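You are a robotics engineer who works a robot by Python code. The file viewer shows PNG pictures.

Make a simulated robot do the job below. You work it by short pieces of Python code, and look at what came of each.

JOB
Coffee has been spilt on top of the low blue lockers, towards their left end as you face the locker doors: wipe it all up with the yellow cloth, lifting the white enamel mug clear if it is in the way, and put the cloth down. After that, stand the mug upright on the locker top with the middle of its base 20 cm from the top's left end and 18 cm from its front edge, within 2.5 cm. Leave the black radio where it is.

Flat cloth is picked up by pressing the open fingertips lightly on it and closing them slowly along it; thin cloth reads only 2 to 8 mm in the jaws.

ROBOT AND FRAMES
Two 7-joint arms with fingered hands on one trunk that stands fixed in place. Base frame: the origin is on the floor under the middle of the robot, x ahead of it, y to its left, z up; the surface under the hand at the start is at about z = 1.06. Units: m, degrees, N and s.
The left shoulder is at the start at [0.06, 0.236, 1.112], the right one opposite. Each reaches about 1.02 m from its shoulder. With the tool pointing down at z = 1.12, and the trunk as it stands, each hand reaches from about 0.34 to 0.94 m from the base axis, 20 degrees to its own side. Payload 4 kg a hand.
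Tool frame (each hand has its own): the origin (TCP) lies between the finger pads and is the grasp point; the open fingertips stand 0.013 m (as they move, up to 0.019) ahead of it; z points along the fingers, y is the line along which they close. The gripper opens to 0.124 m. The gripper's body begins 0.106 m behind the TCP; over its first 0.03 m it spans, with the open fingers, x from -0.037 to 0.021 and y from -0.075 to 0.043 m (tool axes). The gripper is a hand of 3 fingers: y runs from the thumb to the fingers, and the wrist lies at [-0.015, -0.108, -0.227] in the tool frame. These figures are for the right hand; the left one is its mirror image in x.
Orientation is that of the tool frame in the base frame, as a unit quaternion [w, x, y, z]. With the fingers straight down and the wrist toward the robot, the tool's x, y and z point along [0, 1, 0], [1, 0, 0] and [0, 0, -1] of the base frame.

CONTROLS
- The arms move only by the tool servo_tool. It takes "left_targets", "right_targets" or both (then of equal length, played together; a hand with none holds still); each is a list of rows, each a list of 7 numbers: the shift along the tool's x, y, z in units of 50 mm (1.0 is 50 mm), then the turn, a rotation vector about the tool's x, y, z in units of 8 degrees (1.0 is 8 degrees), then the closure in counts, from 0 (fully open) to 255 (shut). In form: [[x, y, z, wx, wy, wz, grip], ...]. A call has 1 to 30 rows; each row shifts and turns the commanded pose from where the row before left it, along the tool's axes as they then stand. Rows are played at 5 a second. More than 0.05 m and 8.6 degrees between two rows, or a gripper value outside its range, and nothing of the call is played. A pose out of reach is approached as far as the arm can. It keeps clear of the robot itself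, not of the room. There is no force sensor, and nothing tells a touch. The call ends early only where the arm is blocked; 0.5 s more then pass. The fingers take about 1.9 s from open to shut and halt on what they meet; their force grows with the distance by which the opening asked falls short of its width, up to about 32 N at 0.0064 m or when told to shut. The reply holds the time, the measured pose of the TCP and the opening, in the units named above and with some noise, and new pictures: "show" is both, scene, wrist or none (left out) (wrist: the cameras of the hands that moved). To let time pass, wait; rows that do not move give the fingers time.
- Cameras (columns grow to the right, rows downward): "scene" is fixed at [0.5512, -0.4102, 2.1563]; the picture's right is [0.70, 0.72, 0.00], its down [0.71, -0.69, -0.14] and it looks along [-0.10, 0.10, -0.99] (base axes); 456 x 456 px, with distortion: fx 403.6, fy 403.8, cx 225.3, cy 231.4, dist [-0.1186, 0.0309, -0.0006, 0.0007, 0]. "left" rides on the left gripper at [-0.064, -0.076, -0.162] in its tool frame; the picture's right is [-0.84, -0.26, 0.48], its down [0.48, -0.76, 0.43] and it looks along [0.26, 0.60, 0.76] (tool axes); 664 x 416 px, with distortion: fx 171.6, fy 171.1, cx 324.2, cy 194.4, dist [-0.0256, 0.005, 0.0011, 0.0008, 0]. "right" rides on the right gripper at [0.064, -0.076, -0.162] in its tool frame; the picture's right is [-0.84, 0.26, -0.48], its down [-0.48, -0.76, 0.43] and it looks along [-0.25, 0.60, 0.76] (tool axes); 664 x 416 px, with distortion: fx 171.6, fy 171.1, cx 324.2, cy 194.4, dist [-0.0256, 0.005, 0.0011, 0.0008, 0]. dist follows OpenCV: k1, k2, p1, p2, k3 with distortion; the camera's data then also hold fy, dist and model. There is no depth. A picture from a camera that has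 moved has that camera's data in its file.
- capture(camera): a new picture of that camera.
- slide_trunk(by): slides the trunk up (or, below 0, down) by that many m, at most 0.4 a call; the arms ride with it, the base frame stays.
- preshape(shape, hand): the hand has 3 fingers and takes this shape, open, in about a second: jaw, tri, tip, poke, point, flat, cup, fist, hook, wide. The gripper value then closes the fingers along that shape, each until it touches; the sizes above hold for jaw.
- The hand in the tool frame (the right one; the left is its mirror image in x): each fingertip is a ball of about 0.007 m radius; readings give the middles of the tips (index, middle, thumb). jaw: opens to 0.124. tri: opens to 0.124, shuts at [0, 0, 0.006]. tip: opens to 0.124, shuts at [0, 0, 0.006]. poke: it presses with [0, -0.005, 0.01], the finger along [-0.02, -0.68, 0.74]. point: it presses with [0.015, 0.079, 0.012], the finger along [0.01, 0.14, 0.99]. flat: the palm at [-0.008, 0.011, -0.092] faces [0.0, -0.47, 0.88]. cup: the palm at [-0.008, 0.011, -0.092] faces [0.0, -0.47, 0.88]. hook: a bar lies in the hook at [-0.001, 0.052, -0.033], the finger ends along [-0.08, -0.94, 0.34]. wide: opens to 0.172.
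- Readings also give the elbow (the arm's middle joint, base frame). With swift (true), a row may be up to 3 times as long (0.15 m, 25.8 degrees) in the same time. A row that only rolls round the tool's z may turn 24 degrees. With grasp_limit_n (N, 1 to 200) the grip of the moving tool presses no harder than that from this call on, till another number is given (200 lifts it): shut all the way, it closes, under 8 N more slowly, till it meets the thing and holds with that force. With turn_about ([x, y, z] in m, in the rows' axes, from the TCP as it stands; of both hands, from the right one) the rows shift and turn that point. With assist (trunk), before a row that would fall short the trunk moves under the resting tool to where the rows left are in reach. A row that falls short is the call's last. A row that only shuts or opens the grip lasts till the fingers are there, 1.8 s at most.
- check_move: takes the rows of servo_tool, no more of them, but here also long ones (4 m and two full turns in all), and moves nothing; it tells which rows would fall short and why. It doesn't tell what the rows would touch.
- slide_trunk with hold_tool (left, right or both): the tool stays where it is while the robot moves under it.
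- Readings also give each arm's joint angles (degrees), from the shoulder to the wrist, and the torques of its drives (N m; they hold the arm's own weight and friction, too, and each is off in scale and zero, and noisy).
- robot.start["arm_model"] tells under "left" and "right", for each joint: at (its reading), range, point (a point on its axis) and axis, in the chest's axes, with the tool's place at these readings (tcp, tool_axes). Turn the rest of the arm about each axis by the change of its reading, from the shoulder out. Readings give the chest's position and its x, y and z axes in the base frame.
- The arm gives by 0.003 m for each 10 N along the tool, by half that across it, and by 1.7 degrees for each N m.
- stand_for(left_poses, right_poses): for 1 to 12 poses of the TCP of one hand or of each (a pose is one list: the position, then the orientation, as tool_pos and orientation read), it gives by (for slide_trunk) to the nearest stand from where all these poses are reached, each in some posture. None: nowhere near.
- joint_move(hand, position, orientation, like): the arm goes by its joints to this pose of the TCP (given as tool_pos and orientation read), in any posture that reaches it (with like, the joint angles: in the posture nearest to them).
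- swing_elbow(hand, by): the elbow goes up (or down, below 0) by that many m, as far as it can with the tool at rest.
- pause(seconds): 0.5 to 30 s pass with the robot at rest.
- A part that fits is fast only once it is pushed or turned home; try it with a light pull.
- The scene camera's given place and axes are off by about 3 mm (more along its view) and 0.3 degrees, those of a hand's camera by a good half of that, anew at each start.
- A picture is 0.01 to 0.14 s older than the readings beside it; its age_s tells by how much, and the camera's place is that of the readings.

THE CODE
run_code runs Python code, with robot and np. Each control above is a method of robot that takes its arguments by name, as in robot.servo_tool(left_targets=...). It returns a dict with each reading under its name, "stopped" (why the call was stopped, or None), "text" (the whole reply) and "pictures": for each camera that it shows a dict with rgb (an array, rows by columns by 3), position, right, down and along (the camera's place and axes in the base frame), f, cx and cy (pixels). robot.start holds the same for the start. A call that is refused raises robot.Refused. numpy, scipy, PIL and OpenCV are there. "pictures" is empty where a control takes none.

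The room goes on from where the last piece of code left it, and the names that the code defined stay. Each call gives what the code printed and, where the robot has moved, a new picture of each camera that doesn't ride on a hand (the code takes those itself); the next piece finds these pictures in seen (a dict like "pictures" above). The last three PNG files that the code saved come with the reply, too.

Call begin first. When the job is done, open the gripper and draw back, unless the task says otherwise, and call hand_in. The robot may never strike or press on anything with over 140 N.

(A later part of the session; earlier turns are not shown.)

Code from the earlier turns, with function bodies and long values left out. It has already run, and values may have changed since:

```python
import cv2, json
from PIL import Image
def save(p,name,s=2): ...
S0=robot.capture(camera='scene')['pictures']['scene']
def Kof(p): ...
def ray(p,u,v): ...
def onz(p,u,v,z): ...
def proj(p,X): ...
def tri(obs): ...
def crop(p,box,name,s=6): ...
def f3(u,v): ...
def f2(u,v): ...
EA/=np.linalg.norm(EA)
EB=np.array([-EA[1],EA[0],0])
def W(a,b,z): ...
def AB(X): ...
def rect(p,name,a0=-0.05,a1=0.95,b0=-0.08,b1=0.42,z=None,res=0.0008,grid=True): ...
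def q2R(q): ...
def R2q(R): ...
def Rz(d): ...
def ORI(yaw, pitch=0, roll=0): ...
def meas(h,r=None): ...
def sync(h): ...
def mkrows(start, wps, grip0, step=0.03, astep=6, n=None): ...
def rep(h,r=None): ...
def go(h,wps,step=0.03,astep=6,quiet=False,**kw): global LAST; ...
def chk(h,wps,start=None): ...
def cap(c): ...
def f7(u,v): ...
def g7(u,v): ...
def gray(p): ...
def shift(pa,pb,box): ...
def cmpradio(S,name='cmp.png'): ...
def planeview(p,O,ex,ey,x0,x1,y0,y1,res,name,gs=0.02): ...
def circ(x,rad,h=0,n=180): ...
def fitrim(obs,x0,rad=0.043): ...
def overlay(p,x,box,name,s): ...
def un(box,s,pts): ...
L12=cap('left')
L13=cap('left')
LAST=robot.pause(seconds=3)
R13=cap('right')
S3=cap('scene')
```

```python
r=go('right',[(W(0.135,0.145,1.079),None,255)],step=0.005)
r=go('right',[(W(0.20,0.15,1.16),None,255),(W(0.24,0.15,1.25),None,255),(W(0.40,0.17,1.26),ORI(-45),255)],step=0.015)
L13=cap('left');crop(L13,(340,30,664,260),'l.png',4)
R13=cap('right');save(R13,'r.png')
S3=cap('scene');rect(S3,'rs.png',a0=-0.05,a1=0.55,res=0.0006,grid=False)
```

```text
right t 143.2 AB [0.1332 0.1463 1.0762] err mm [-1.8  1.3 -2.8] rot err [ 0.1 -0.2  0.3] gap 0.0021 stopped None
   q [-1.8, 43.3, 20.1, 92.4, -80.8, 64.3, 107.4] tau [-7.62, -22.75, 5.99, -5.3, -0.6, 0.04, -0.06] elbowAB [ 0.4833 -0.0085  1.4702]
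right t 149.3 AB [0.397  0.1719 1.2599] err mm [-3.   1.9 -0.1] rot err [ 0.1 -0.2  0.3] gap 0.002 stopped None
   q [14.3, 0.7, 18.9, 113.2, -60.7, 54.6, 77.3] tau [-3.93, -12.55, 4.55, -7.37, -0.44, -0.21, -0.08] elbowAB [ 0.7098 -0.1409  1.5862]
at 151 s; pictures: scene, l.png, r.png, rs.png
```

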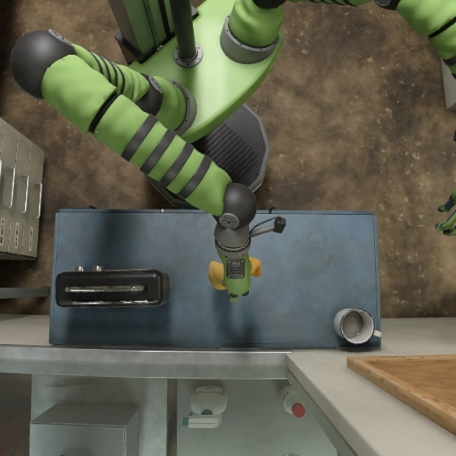

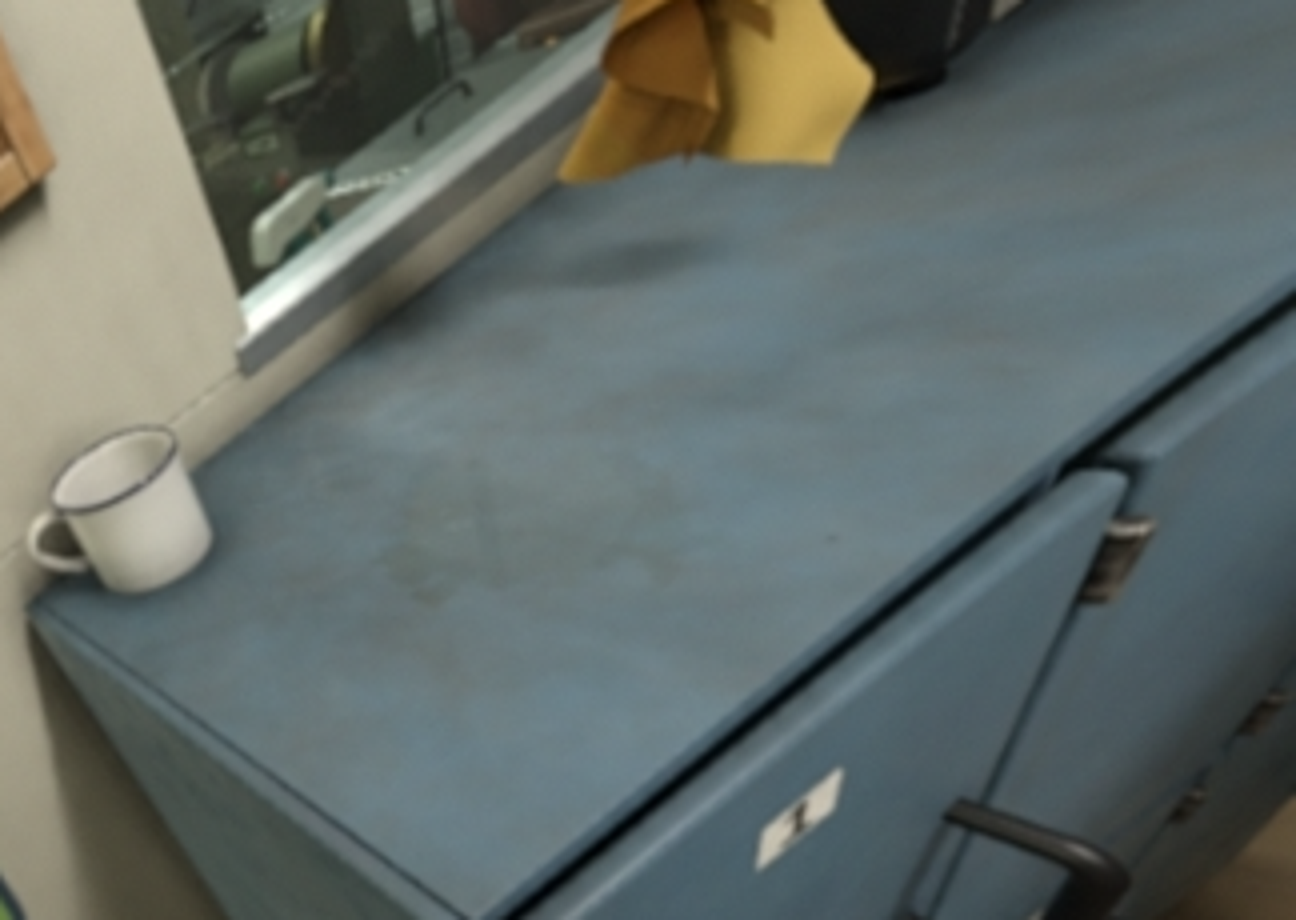

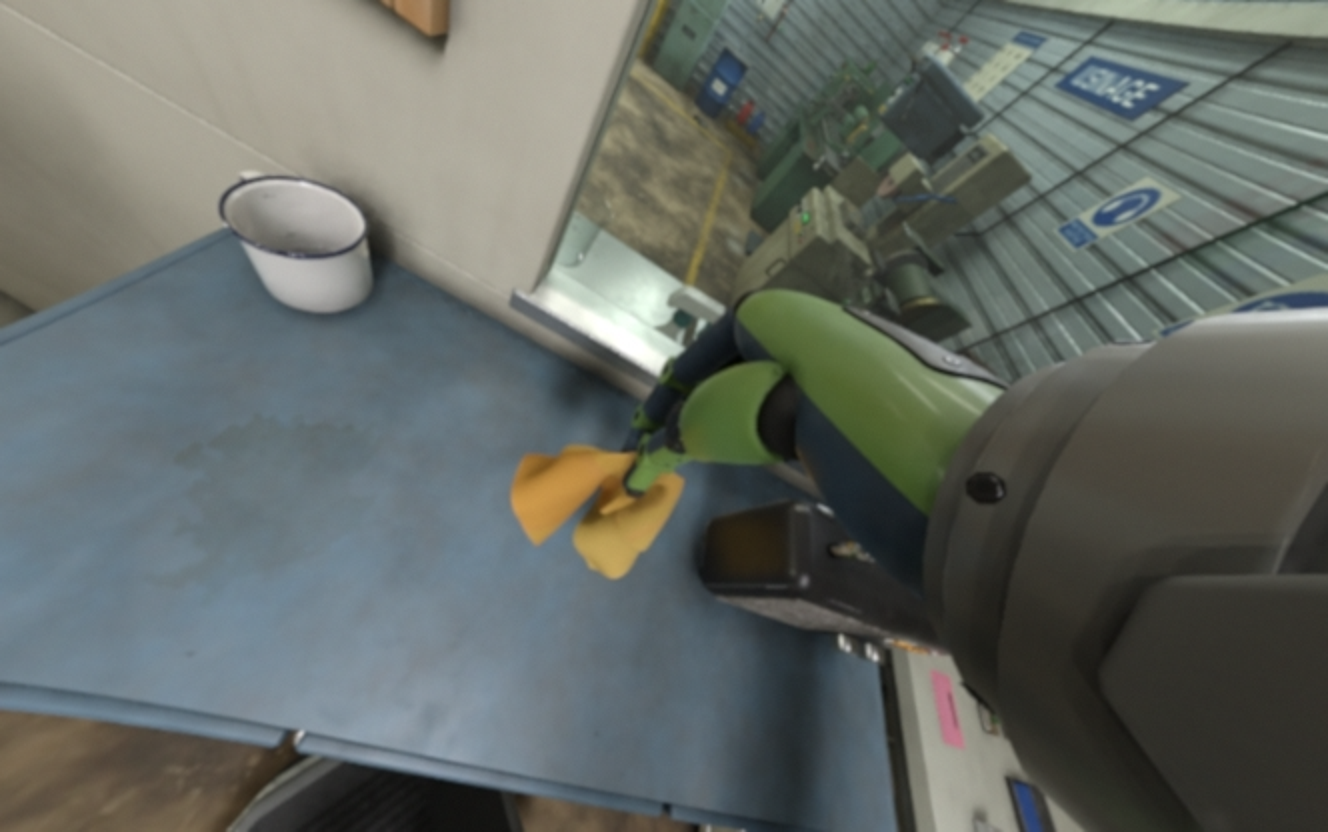

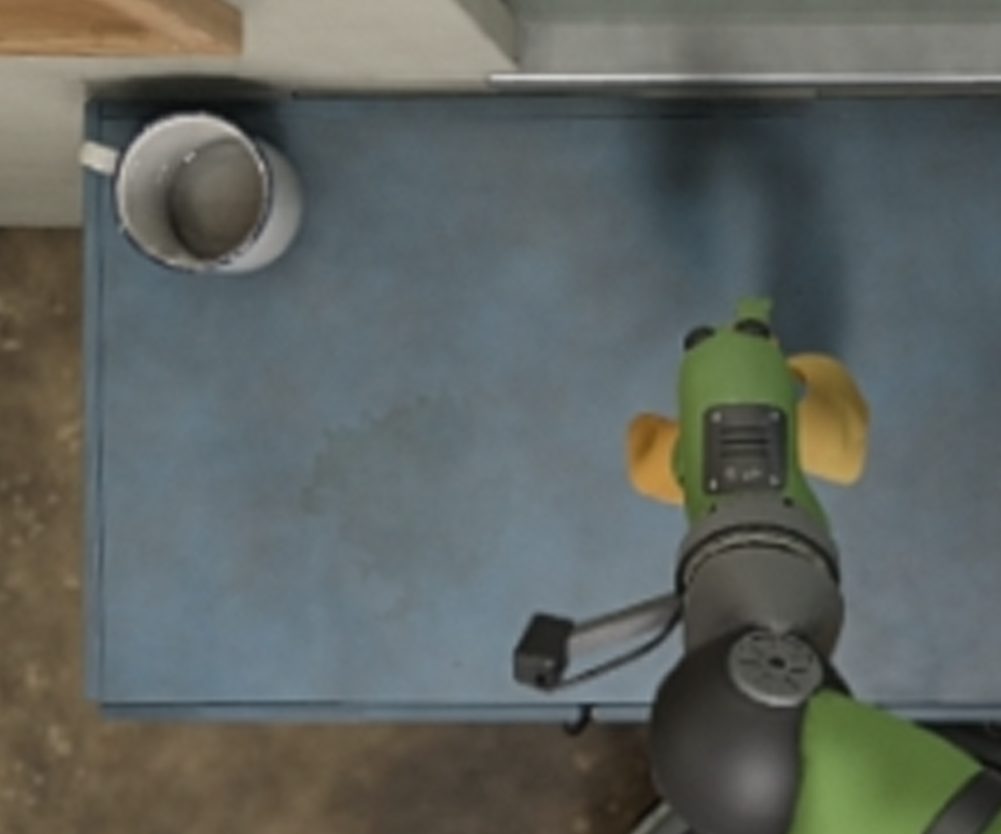

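```python
def avgcap(c,n=4):
    ps=[cap(c) for _ in range(n)]
    p=dict(ps[-1]); p['rgb']=np.mean([np.array(q['rgb']).astype(float) for q in ps],0).round(); return p
BX=dict(a0=0.0,a1=0.40,b0=-0.01,b1=0.30,res=0.0007)
def chroma(p,bx=BX):
    im=rect(p,None,z=1.058,**bx).astype(np.float32); im=cv2.GaussianBlur(im,(0,0),1.5)
    return np.log((0.5*im[...,0]+0.5*im[...,1]+1)/(im[...,2]+1))
def show(c,lo=-0.06,hi=0.10,bx=BX):
    c=c-np.median(c); g=np.clip((c-lo)/(hi-lo),0,1); im=cv2.cvtColor((255-g*255).astype(np.uint8),cv2.COLOR_GRAY2RGB)
    a0,a1,b0,b1,res=bx['a0'],bx['a1'],bx['b0'],bx['b1'],bx['res']
    for a in np.arange(np.ceil(a0/0.05)*0.05,a1,0.05):
        for b in np.arange(np.ceil(b0/0.05)*0.05,b1,0.05): cv2.drawMarker(im,(int(round((a-a0)/res)),int(round((b1-b)/res))),(255,0,0),cv2.MARKER_CROSS,5,1)
        cv2.putText(im,'%.2f'%a,(int((a-a0)/res)-15,12),0,0.4,(255,0,0),1)
    for b in np.arange(np.ceil(b0/0.05)*0.05,b1,0.05): cv2.putText(im,'%.2f'%b,(0,int((b1-b)/res)+4),0,0.4,(255,0,0),1)
    return im
def film(name='film.png'):
    S=avgcap('scene');L=avgcap('left');R=avgcap('right')
    Image.fromarray(np.vstack([np.hstack([show(chroma(S)),show(chroma(S)-chroma(S0))]),np.hstack([show(chroma(L)),show(chroma(R))])])).save(name)
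    return S,L,R
F1=film()
```

```text
at 152 s; pictures: film.png
```

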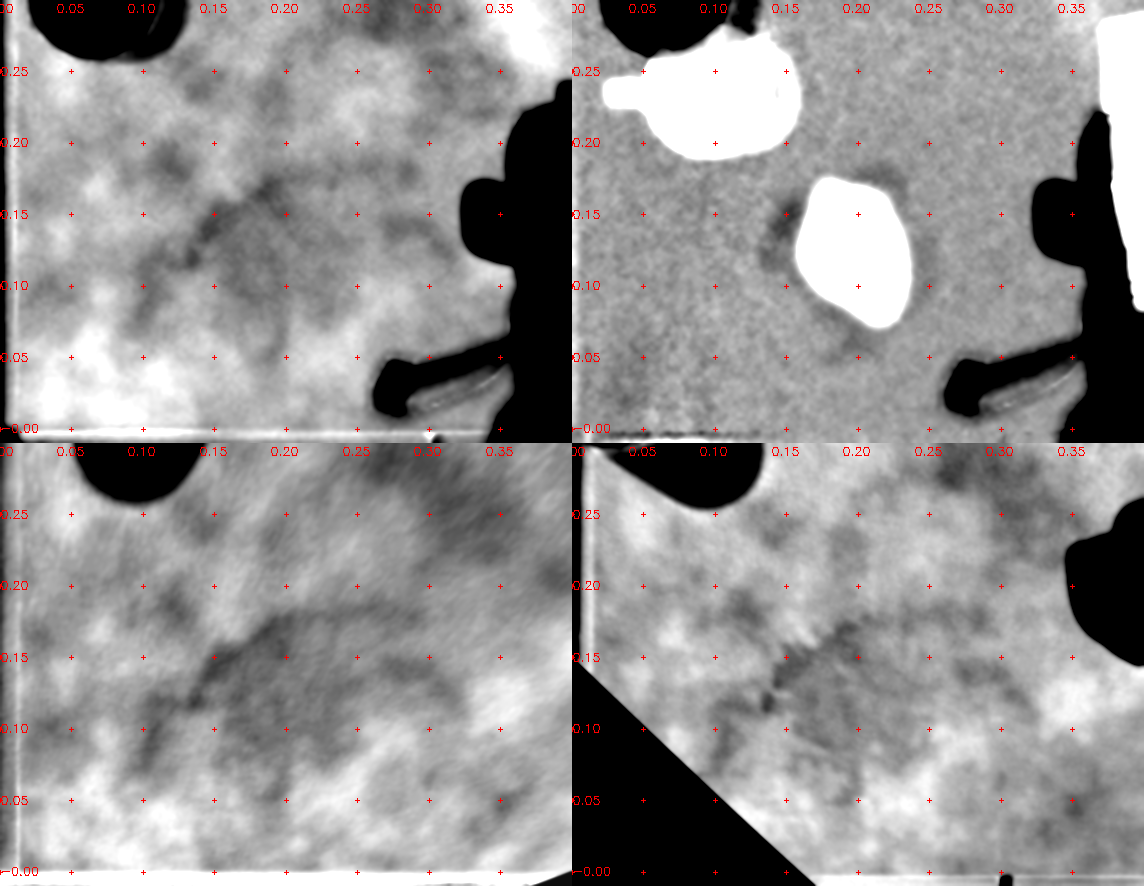

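```python
r=go('right',[(W(0.39,0.12,1.20),None,255),(W(0.27,0.115,1.10),None,255),(W(0.23,0.115,1.079),None,255)],step=0.012)
R13=cap('right');crop(R13,(100,100,460,400),'r.png',3)
r=go('right',[(W(0.11,0.115,1.079),None,255)],step=0.005)
L13=cap('left');crop(L13,(340,30,664,260),'l.png',4)
S3=cap('scene');rect(S3,'rs.png',a0=-0.05,a1=0.55,res=0.0006)
```

```text
right t 157.2 AB [0.2272 0.1188 1.0783] err mm [-2.8  3.8 -0.7] rot err [-0.  -0.3  0.3] gap 0.002 stopped None
   q [3.9, 31.7, 22.1, 111.6, -84.0, 60.8, 115.0] tau [-6.21, -16.6, 5.51, -4.37, -0.39, -0.32, 0.05] elbowAB [ 0.5548 -0.0206  1.5116]
right t 162.3 AB [0.1068 0.1177 1.0787] err mm [-3.2  2.7 -0.3] rot err [-0.  -0.3  0.3] gap 0.002 stopped None
   q [-3.7, 46.0, 22.9, 90.3, -81.2, 68.4, 109.1] tau [-8.35, -21.1, 6.14, -4.9, -0.41, -0.11, 0.0] elbowAB [ 0.4627 -0.0126  1.4593]
at 162 s; pictures: scene, r.png, l.png, rs.png
```

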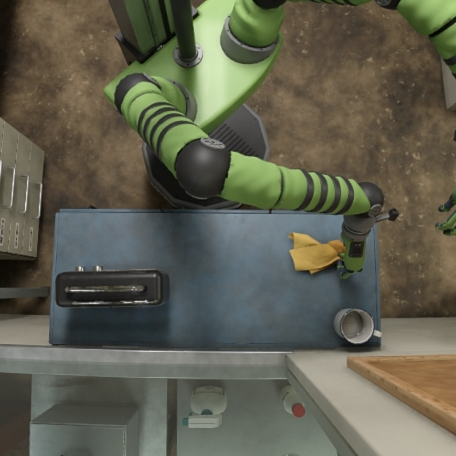

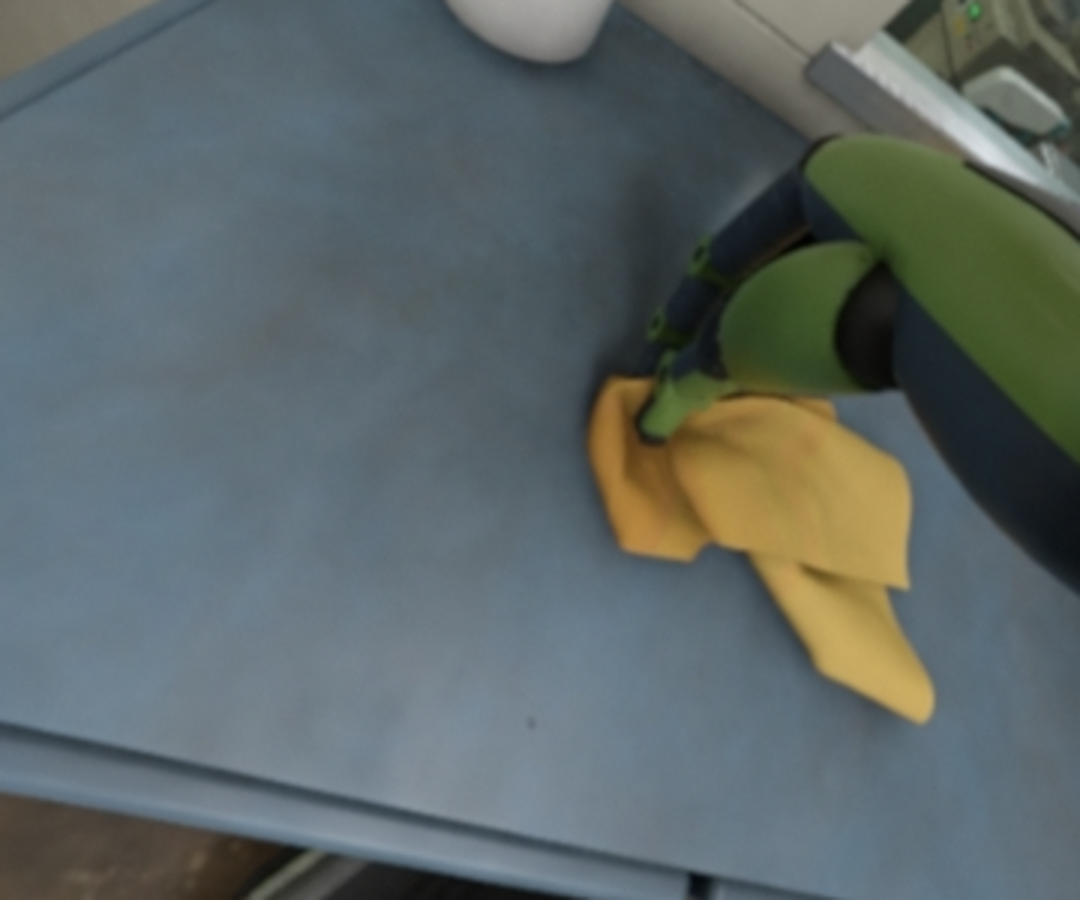

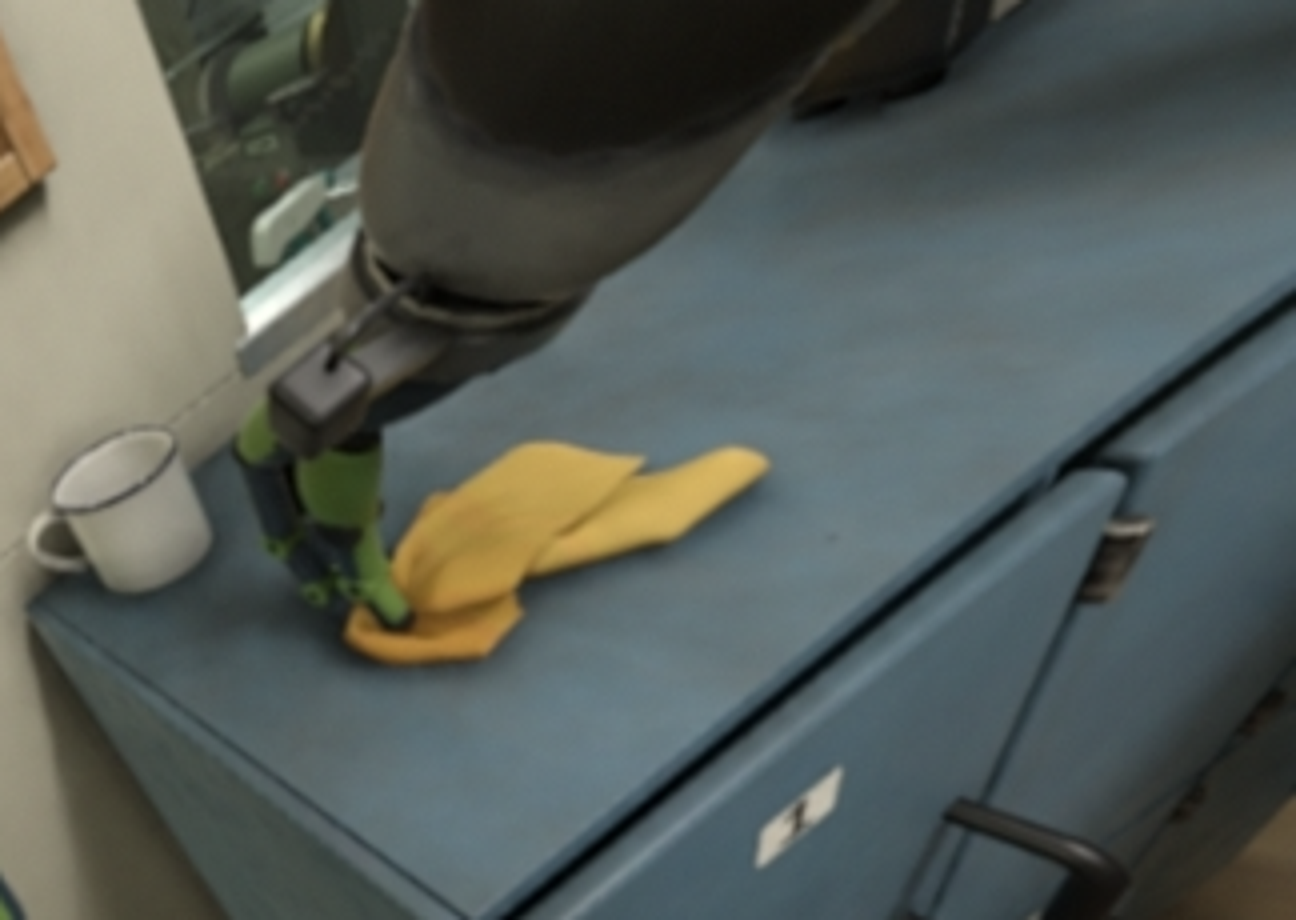

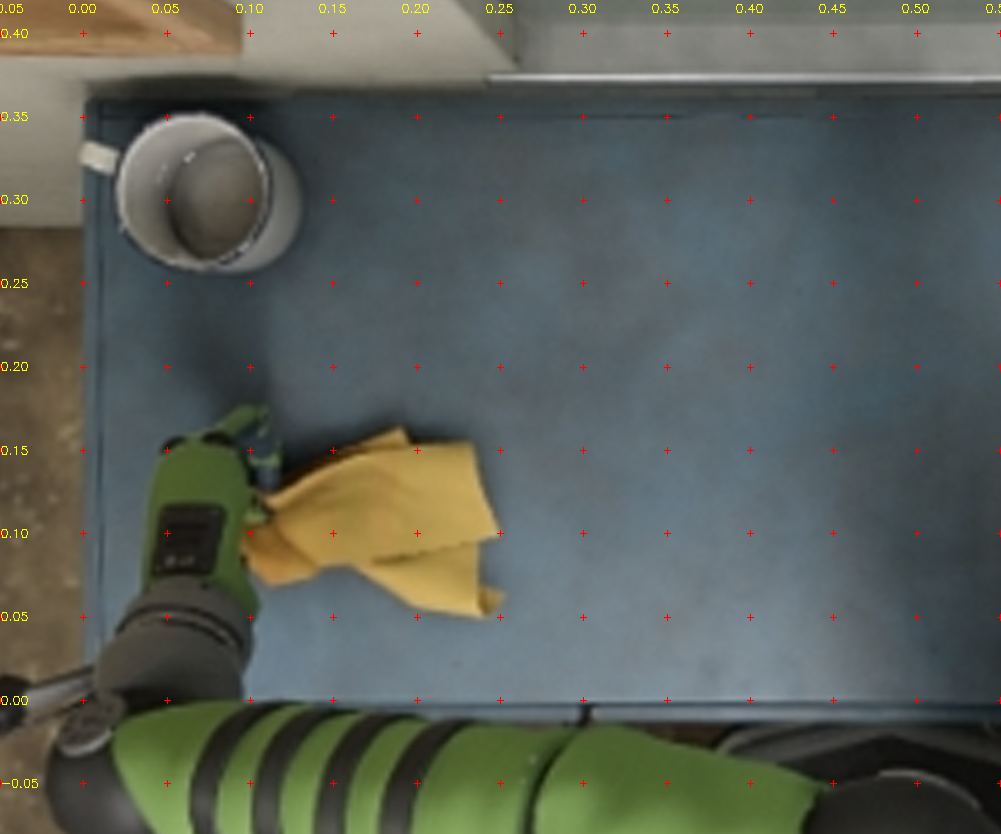

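```python
r=go('right',[(W(0.115,0.17,1.079),None,255),(W(0.115,0.07,1.079),None,255),(W(0.09,0.10,1.079),None,255)],step=0.006)
r=go('right',[(W(0.16,0.12,1.17),None,255),(W(0.22,0.14,1.25),None,255),(W(0.40,0.17,1.26),ORI(-45),255)],step=0.015)
F2=film()
crop(F2[1],(340,30,664,260),'l.png',4)
Image.fromarray(np.hstack([show(chroma(F1[0])-chroma(F2[0])),show(chroma(F1[1])-chroma(F2[1]))])).save('d.png')
```

```text
right t 169.8 AB [0.086  0.1018 1.0775] err mm [-4.   1.8 -1.5] rot err [ 0.  -0.4  0.3] gap 0.002 stopped None
   q [-5.6, 48.4, 23.7, 87.6, -81.0, 70.4, 109.4] tau [-7.91, -21.12, 5.71, -4.97, -0.51, -0.11, -0.04] elbowAB [ 0.4495 -0.0167  1.4501]
right t 175.9 AB [0.3949 0.1744 1.2584] err mm [-5.1  4.4 -1.6] rot err [0.  0.  0.2] gap 0.002 stopped None
   q [17.2, 1.1, 21.5, 113.0, -60.9, 54.4, 77.3] tau [-3.48, -11.89, 4.32, -7.13, -0.54, -0.29, -0.03] elbowAB [ 0.7099 -0.1419  1.5852]
at 176 s; pictures: scene, film.png, l.png, d.png
```

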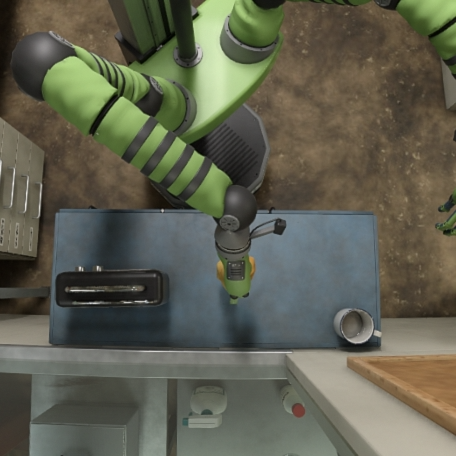

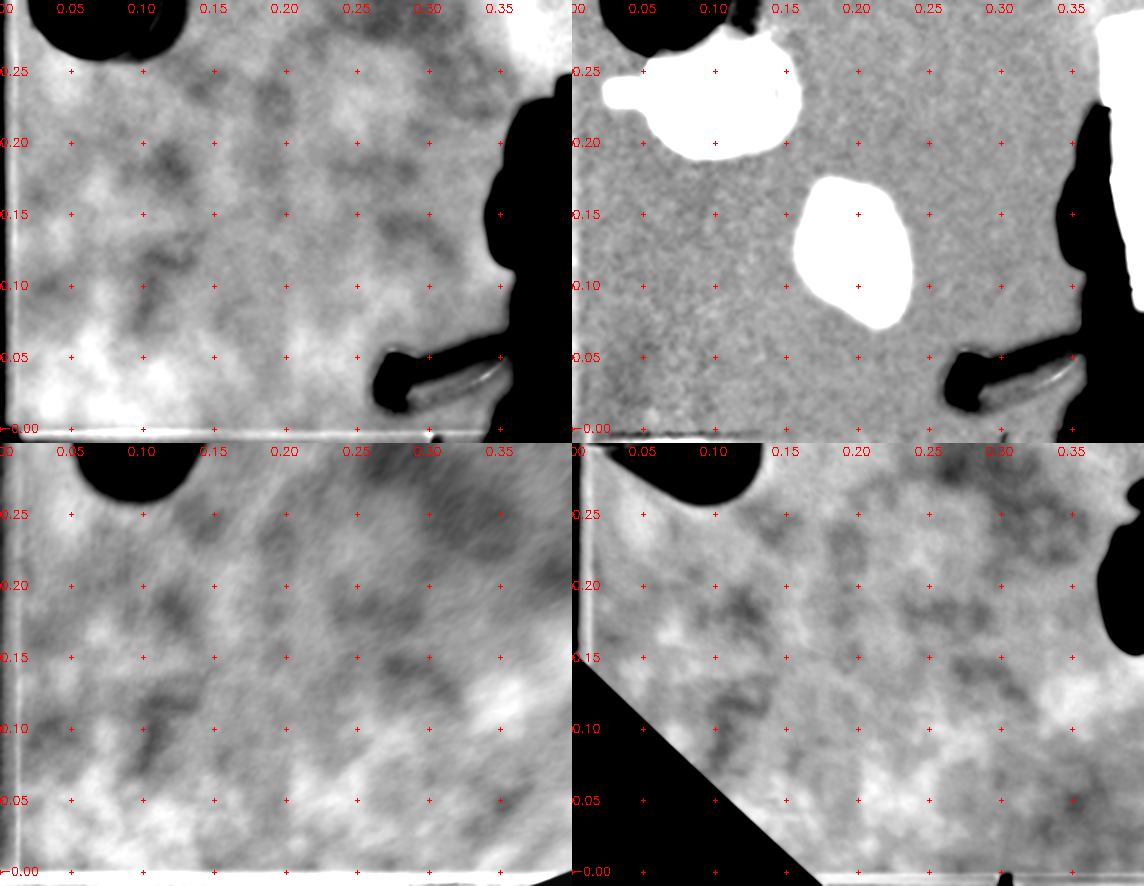

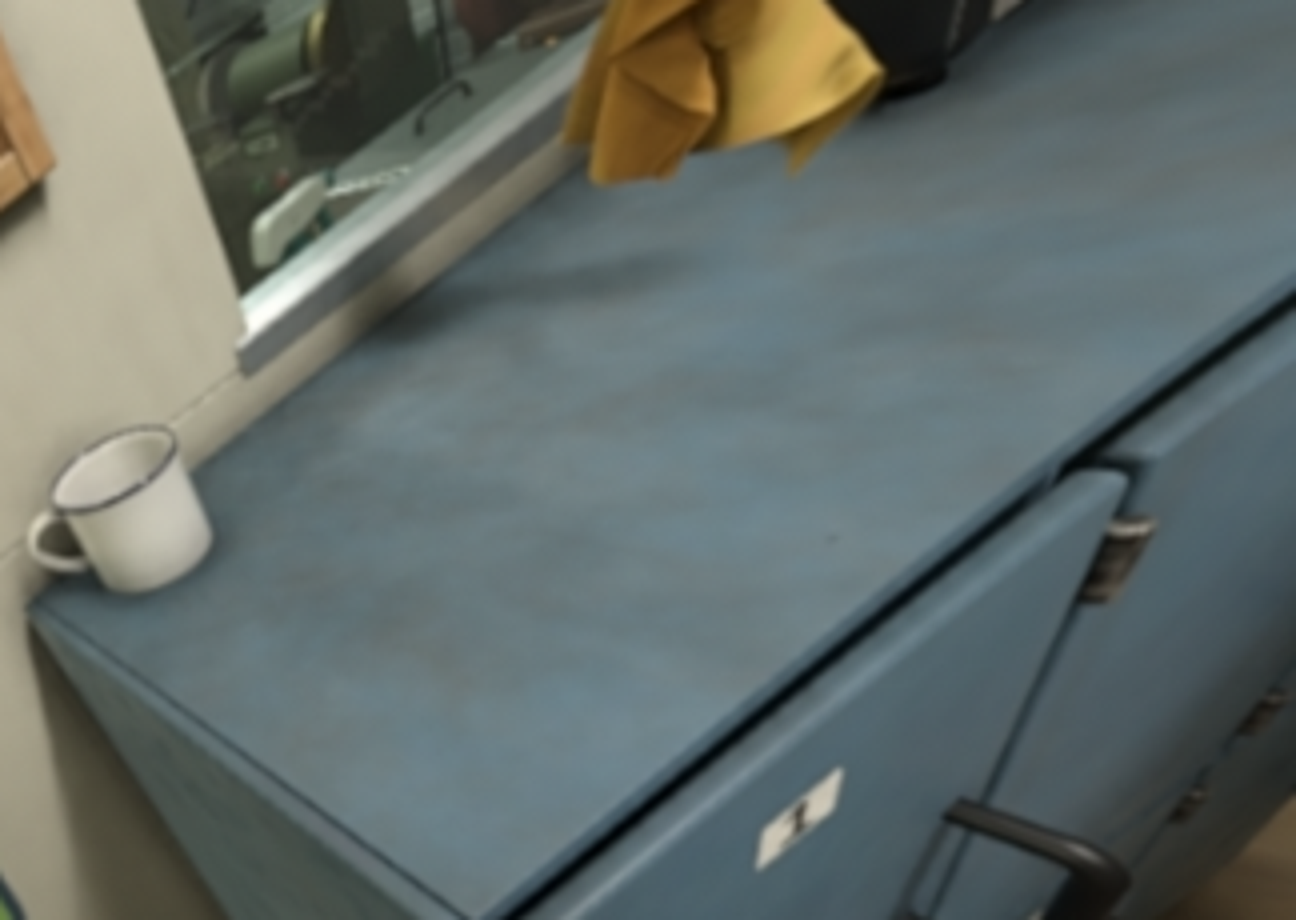

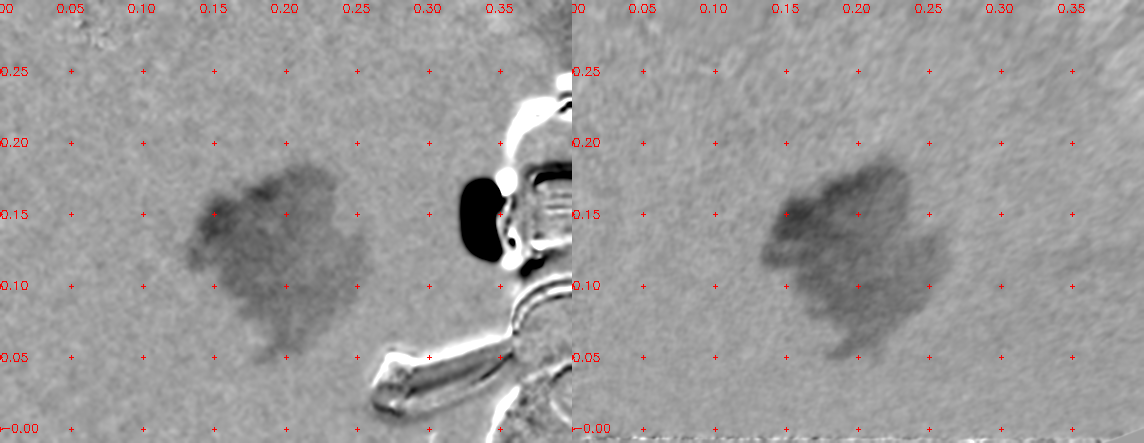

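```python
ims=[show(chroma(R13))]
for k in range(5):
    go('right',[(W(0.40+0.03*(1-k%2),0.17,1.26),None,255)],step=0.03,quiet=True)
    Lk=cap('left'); print(LAST['time_s'],Lk['age_s'])
    ims.append(show(chroma(Lk)-chroma(F2[1])))
Image.fromarray(np.vstack([np.hstack(ims[:3]),np.hstack(ims[3:])])).save('d.png')
```

```text
180.6 0.097
181.6 0.117
182.6 0.113
184.0 0.091
185.0 0.095
at 185 s; pictures: scene, d.png
```

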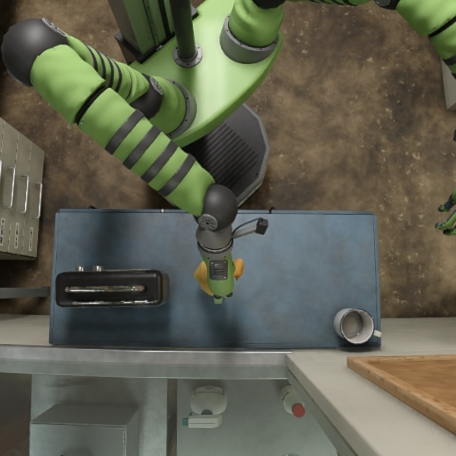

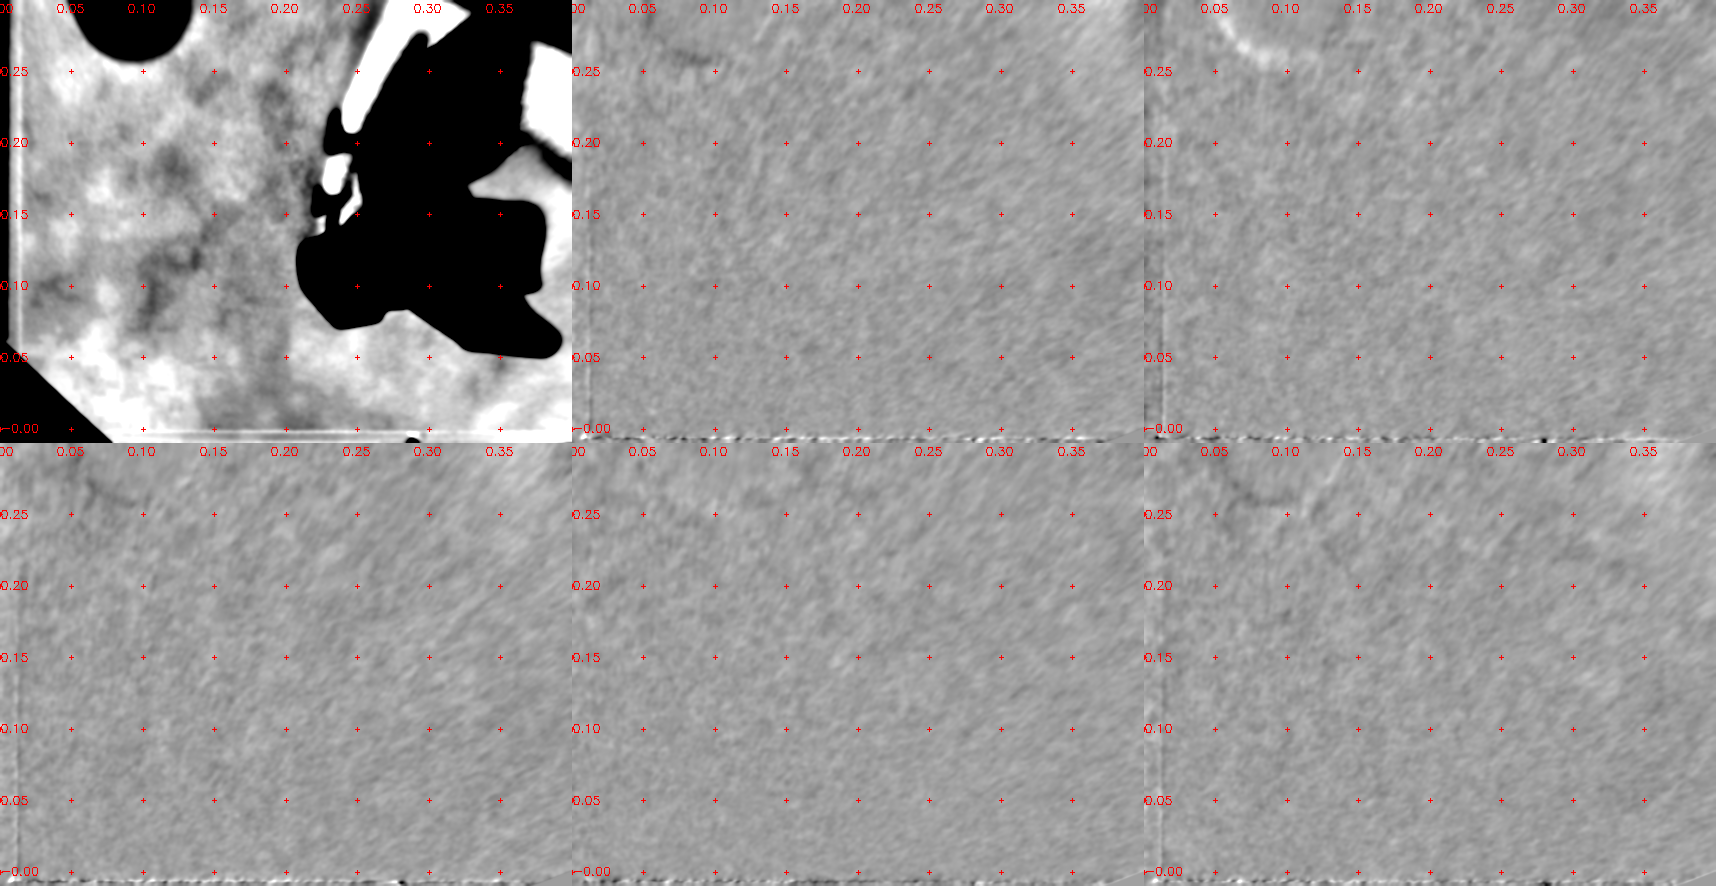

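```python
r=go('right',[(W(0.42,0.175,1.20),None,255),(W(0.31,0.175,1.10),None,255),(W(0.28,0.175,1.080),None,255)],step=0.012)
r=go('right',[(W(0.125,0.17,1.080),None,255),(W(0.125,0.125,1.080),None,255)],step=0.007)
Sa=cap('scene')
r=go('right',[(W(0.27,0.125,1.080),None,255),(W(0.27,0.075,1.080),None,255)],step=0.007)
Sb=cap('scene')
r=go('right',[(W(0.125,0.075,1.080),None,255)],step=0.007)
Sc=cap('scene')
Image.fromarray(np.hstack([rect(s,None,a0=0,a1=0.4,b0=-0.03,b1=0.36,res=0.0008) for s in (Sa,Sb,Sc)])).save('rs.png')
r=go('right',[(W(0.17,0.11,1.17),None,255),(W(0.22,0.14,1.25),None,255),(W(0.40,0.17,1.26),ORI(-45),255)],step=0.015)
F3=film()
Image.fromarray(np.hstack([show(chroma(F3[0])-chroma(F2[0])),show(chroma(F3[1])-chroma(F2[1]))])).save('d.png')
```

```text
right t 193.9 AB [0.2776 0.1786 1.08  ] err mm [-2.4  3.6  0. ] rot err [0.  0.  0.3] gap 0.0022 stopped None
   q [11.9, 28.2, 21.1, 111.5, -85.7, 54.8, 108.6] tau [-6.8, -17.79, 5.69, -5.09, -0.48, 0.01, -0.02] elbowAB [ 0.5909 -0.0139  1.5116]
right t 200.3 AB [0.1206 0.1313 1.079 ] err mm [-4.4  6.3 -1. ] rot err [-0.1 -0.   0.2] gap 0.0022 stopped None
   q [-0.9, 44.9, 24.4, 91.8, -82.5, 67.9, 108.7] tau [-7.79, -21.59, 7.02, -4.68, -0.43, 0.15, -0.02] elbowAB [ 0.4784 -0.0057  1.4604]
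right t 206.5 AB [0.2668 0.0807 1.0796] err mm [-3.2  5.7 -0.4] rot err [-0.1 -0.   0.2] gap 0.0022 stopped None
   q [5.8, 26.6, 24.8, 121.5, -85.2, 60.6, 120.6] tau [-6.25, -16.51, 5.58, -4.32, -0.27, 0.26, -0.03] elbowAB [ 0.5815 -0.0337  1.5277]
right t 211.1 AB [0.1215 0.0799 1.0785] err mm [-3.5  4.9 -1.5] rot err [-0.1 -0.1  0.2] gap 0.0022 stopped None
   q [-3.6, 43.9, 25.5, 97.0, -82.1, 70.1, 114.5] tau [-7.57, -21.64, 6.43, -4.73, -0.6, -0.04, 0.01] elbowAB [ 0.4714 -0.0163  1.473 ]
right t 217.2 AB [0.3961 0.1753 1.2592] err mm [-3.9  5.3 -0.8] rot err [0.  0.  0.1] gap 0.0022 stopped None
   q [18.8, 1.3, 23.1, 112.6, -60.9, 54.5, 77.1] tau [-3.77, -12.39, 4.2, -7.07, -0.45, -0.2, -0.06] elbowAB [ 0.7111 -0.141   1.584 ]
at 218 s; pictures: scene, rs.png, film.png, d.png
```

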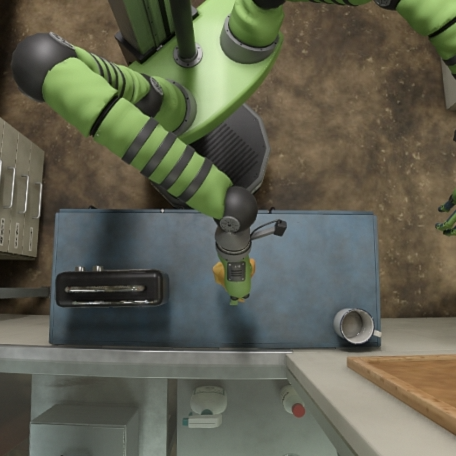

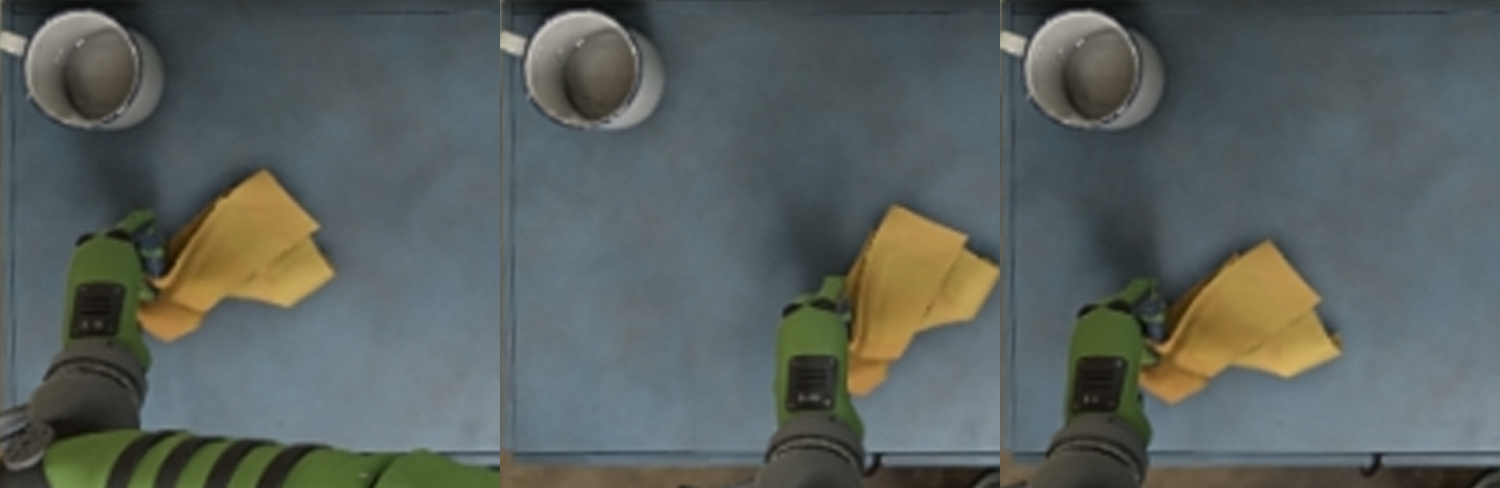

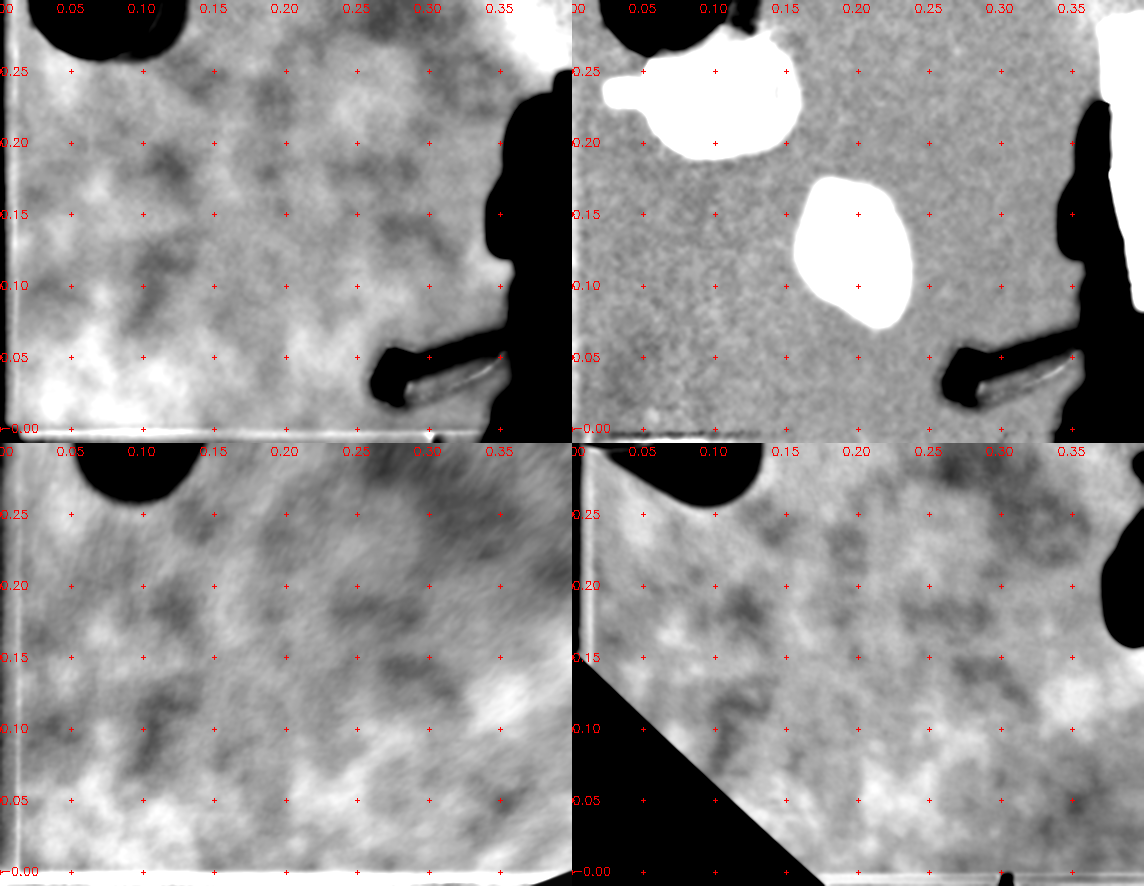

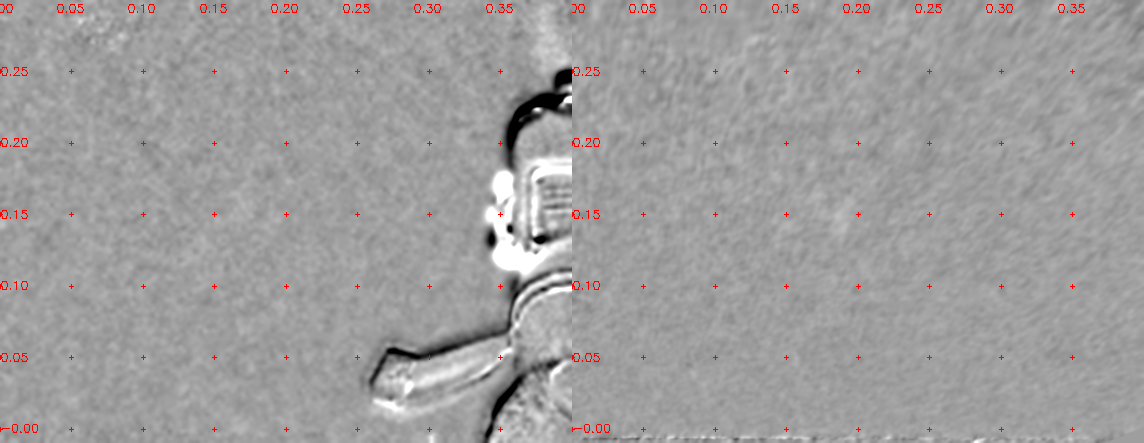

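```python
r=go('right',[(W(0.49,0.185,1.24),None,255),(None,None,255,3)],step=0.012)
Sd=avgcap('scene',3)
r=go('right',[(W(0.49,0.185,1.20),None,255),(W(0.415,0.185,1.105),None,255),(W(0.395,0.185,1.085),None,255)],step=0.01)
r=go('right',[(None,None,170,6),(None,None,170,2)])
r=go('right',[(W(0.395,0.185,1.12),None,150),(W(0.40,0.17,1.22),None,100)],step=0.012)
R14=cap('right');save(R14,'r.png')
L14=cap('left');crop(L14,(340,0,664,260),'l.png',4)
```

```text
right t 222.1 AB [0.4859 0.191  1.2397] err mm [-4.1  6.  -0.3] rot err [0.  0.  0.1] gap 0.0022 stopped None
   q [24.5, -6.4, 15.3, 119.3, -58.0, 43.2, 67.5] tau [-2.13, -11.29, 3.56, -7.41, -0.29, -0.46, -0.08] elbowAB [ 0.7393 -0.1829  1.5906]
right t 226.8 AB [0.3894 0.1916 1.0842] err mm [-5.6  6.6 -0.8] rot err [0.  0.  0.2] gap 0.0022 stopped None
   q [23.3, 16.3, 20.4, 123.0, -89.3, 44.7, 106.5] tau [-4.68, -16.51, 4.9, -4.87, -0.51, -0.01, 0.0] elbowAB [ 0.6657 -0.0498  1.5439]
right t 229.9 AB [0.3895 0.1917 1.0842] err mm [-5.5  6.7 -0.8] rot err [0.  0.  0.2] gap 0.0419 stopped None
   q [23.3, 16.3, 20.4, 123.0, -89.4, 44.7, 106.6] tau [-4.89, -16.34, 5.0, -5.13, -0.41, 0.08, -0.06] elbowAB [ 0.6657 -0.0498  1.5439]
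right t 232.8 AB [0.3951 0.1757 1.2186] err mm [-4.9  5.7 -1.4] rot err [0.  0.  0.2] gap 0.0758 stopped None
   q [20.9, 3.5, 23.9, 116.5, -66.1, 51.1, 83.3] tau [-4.05, -13.27, 4.66, -7.04, -0.4, -0.13, -0.09] elbowAB [ 0.7019 -0.1252  1.5784]
at 233 s; pictures: scene, r.png, l.png
```

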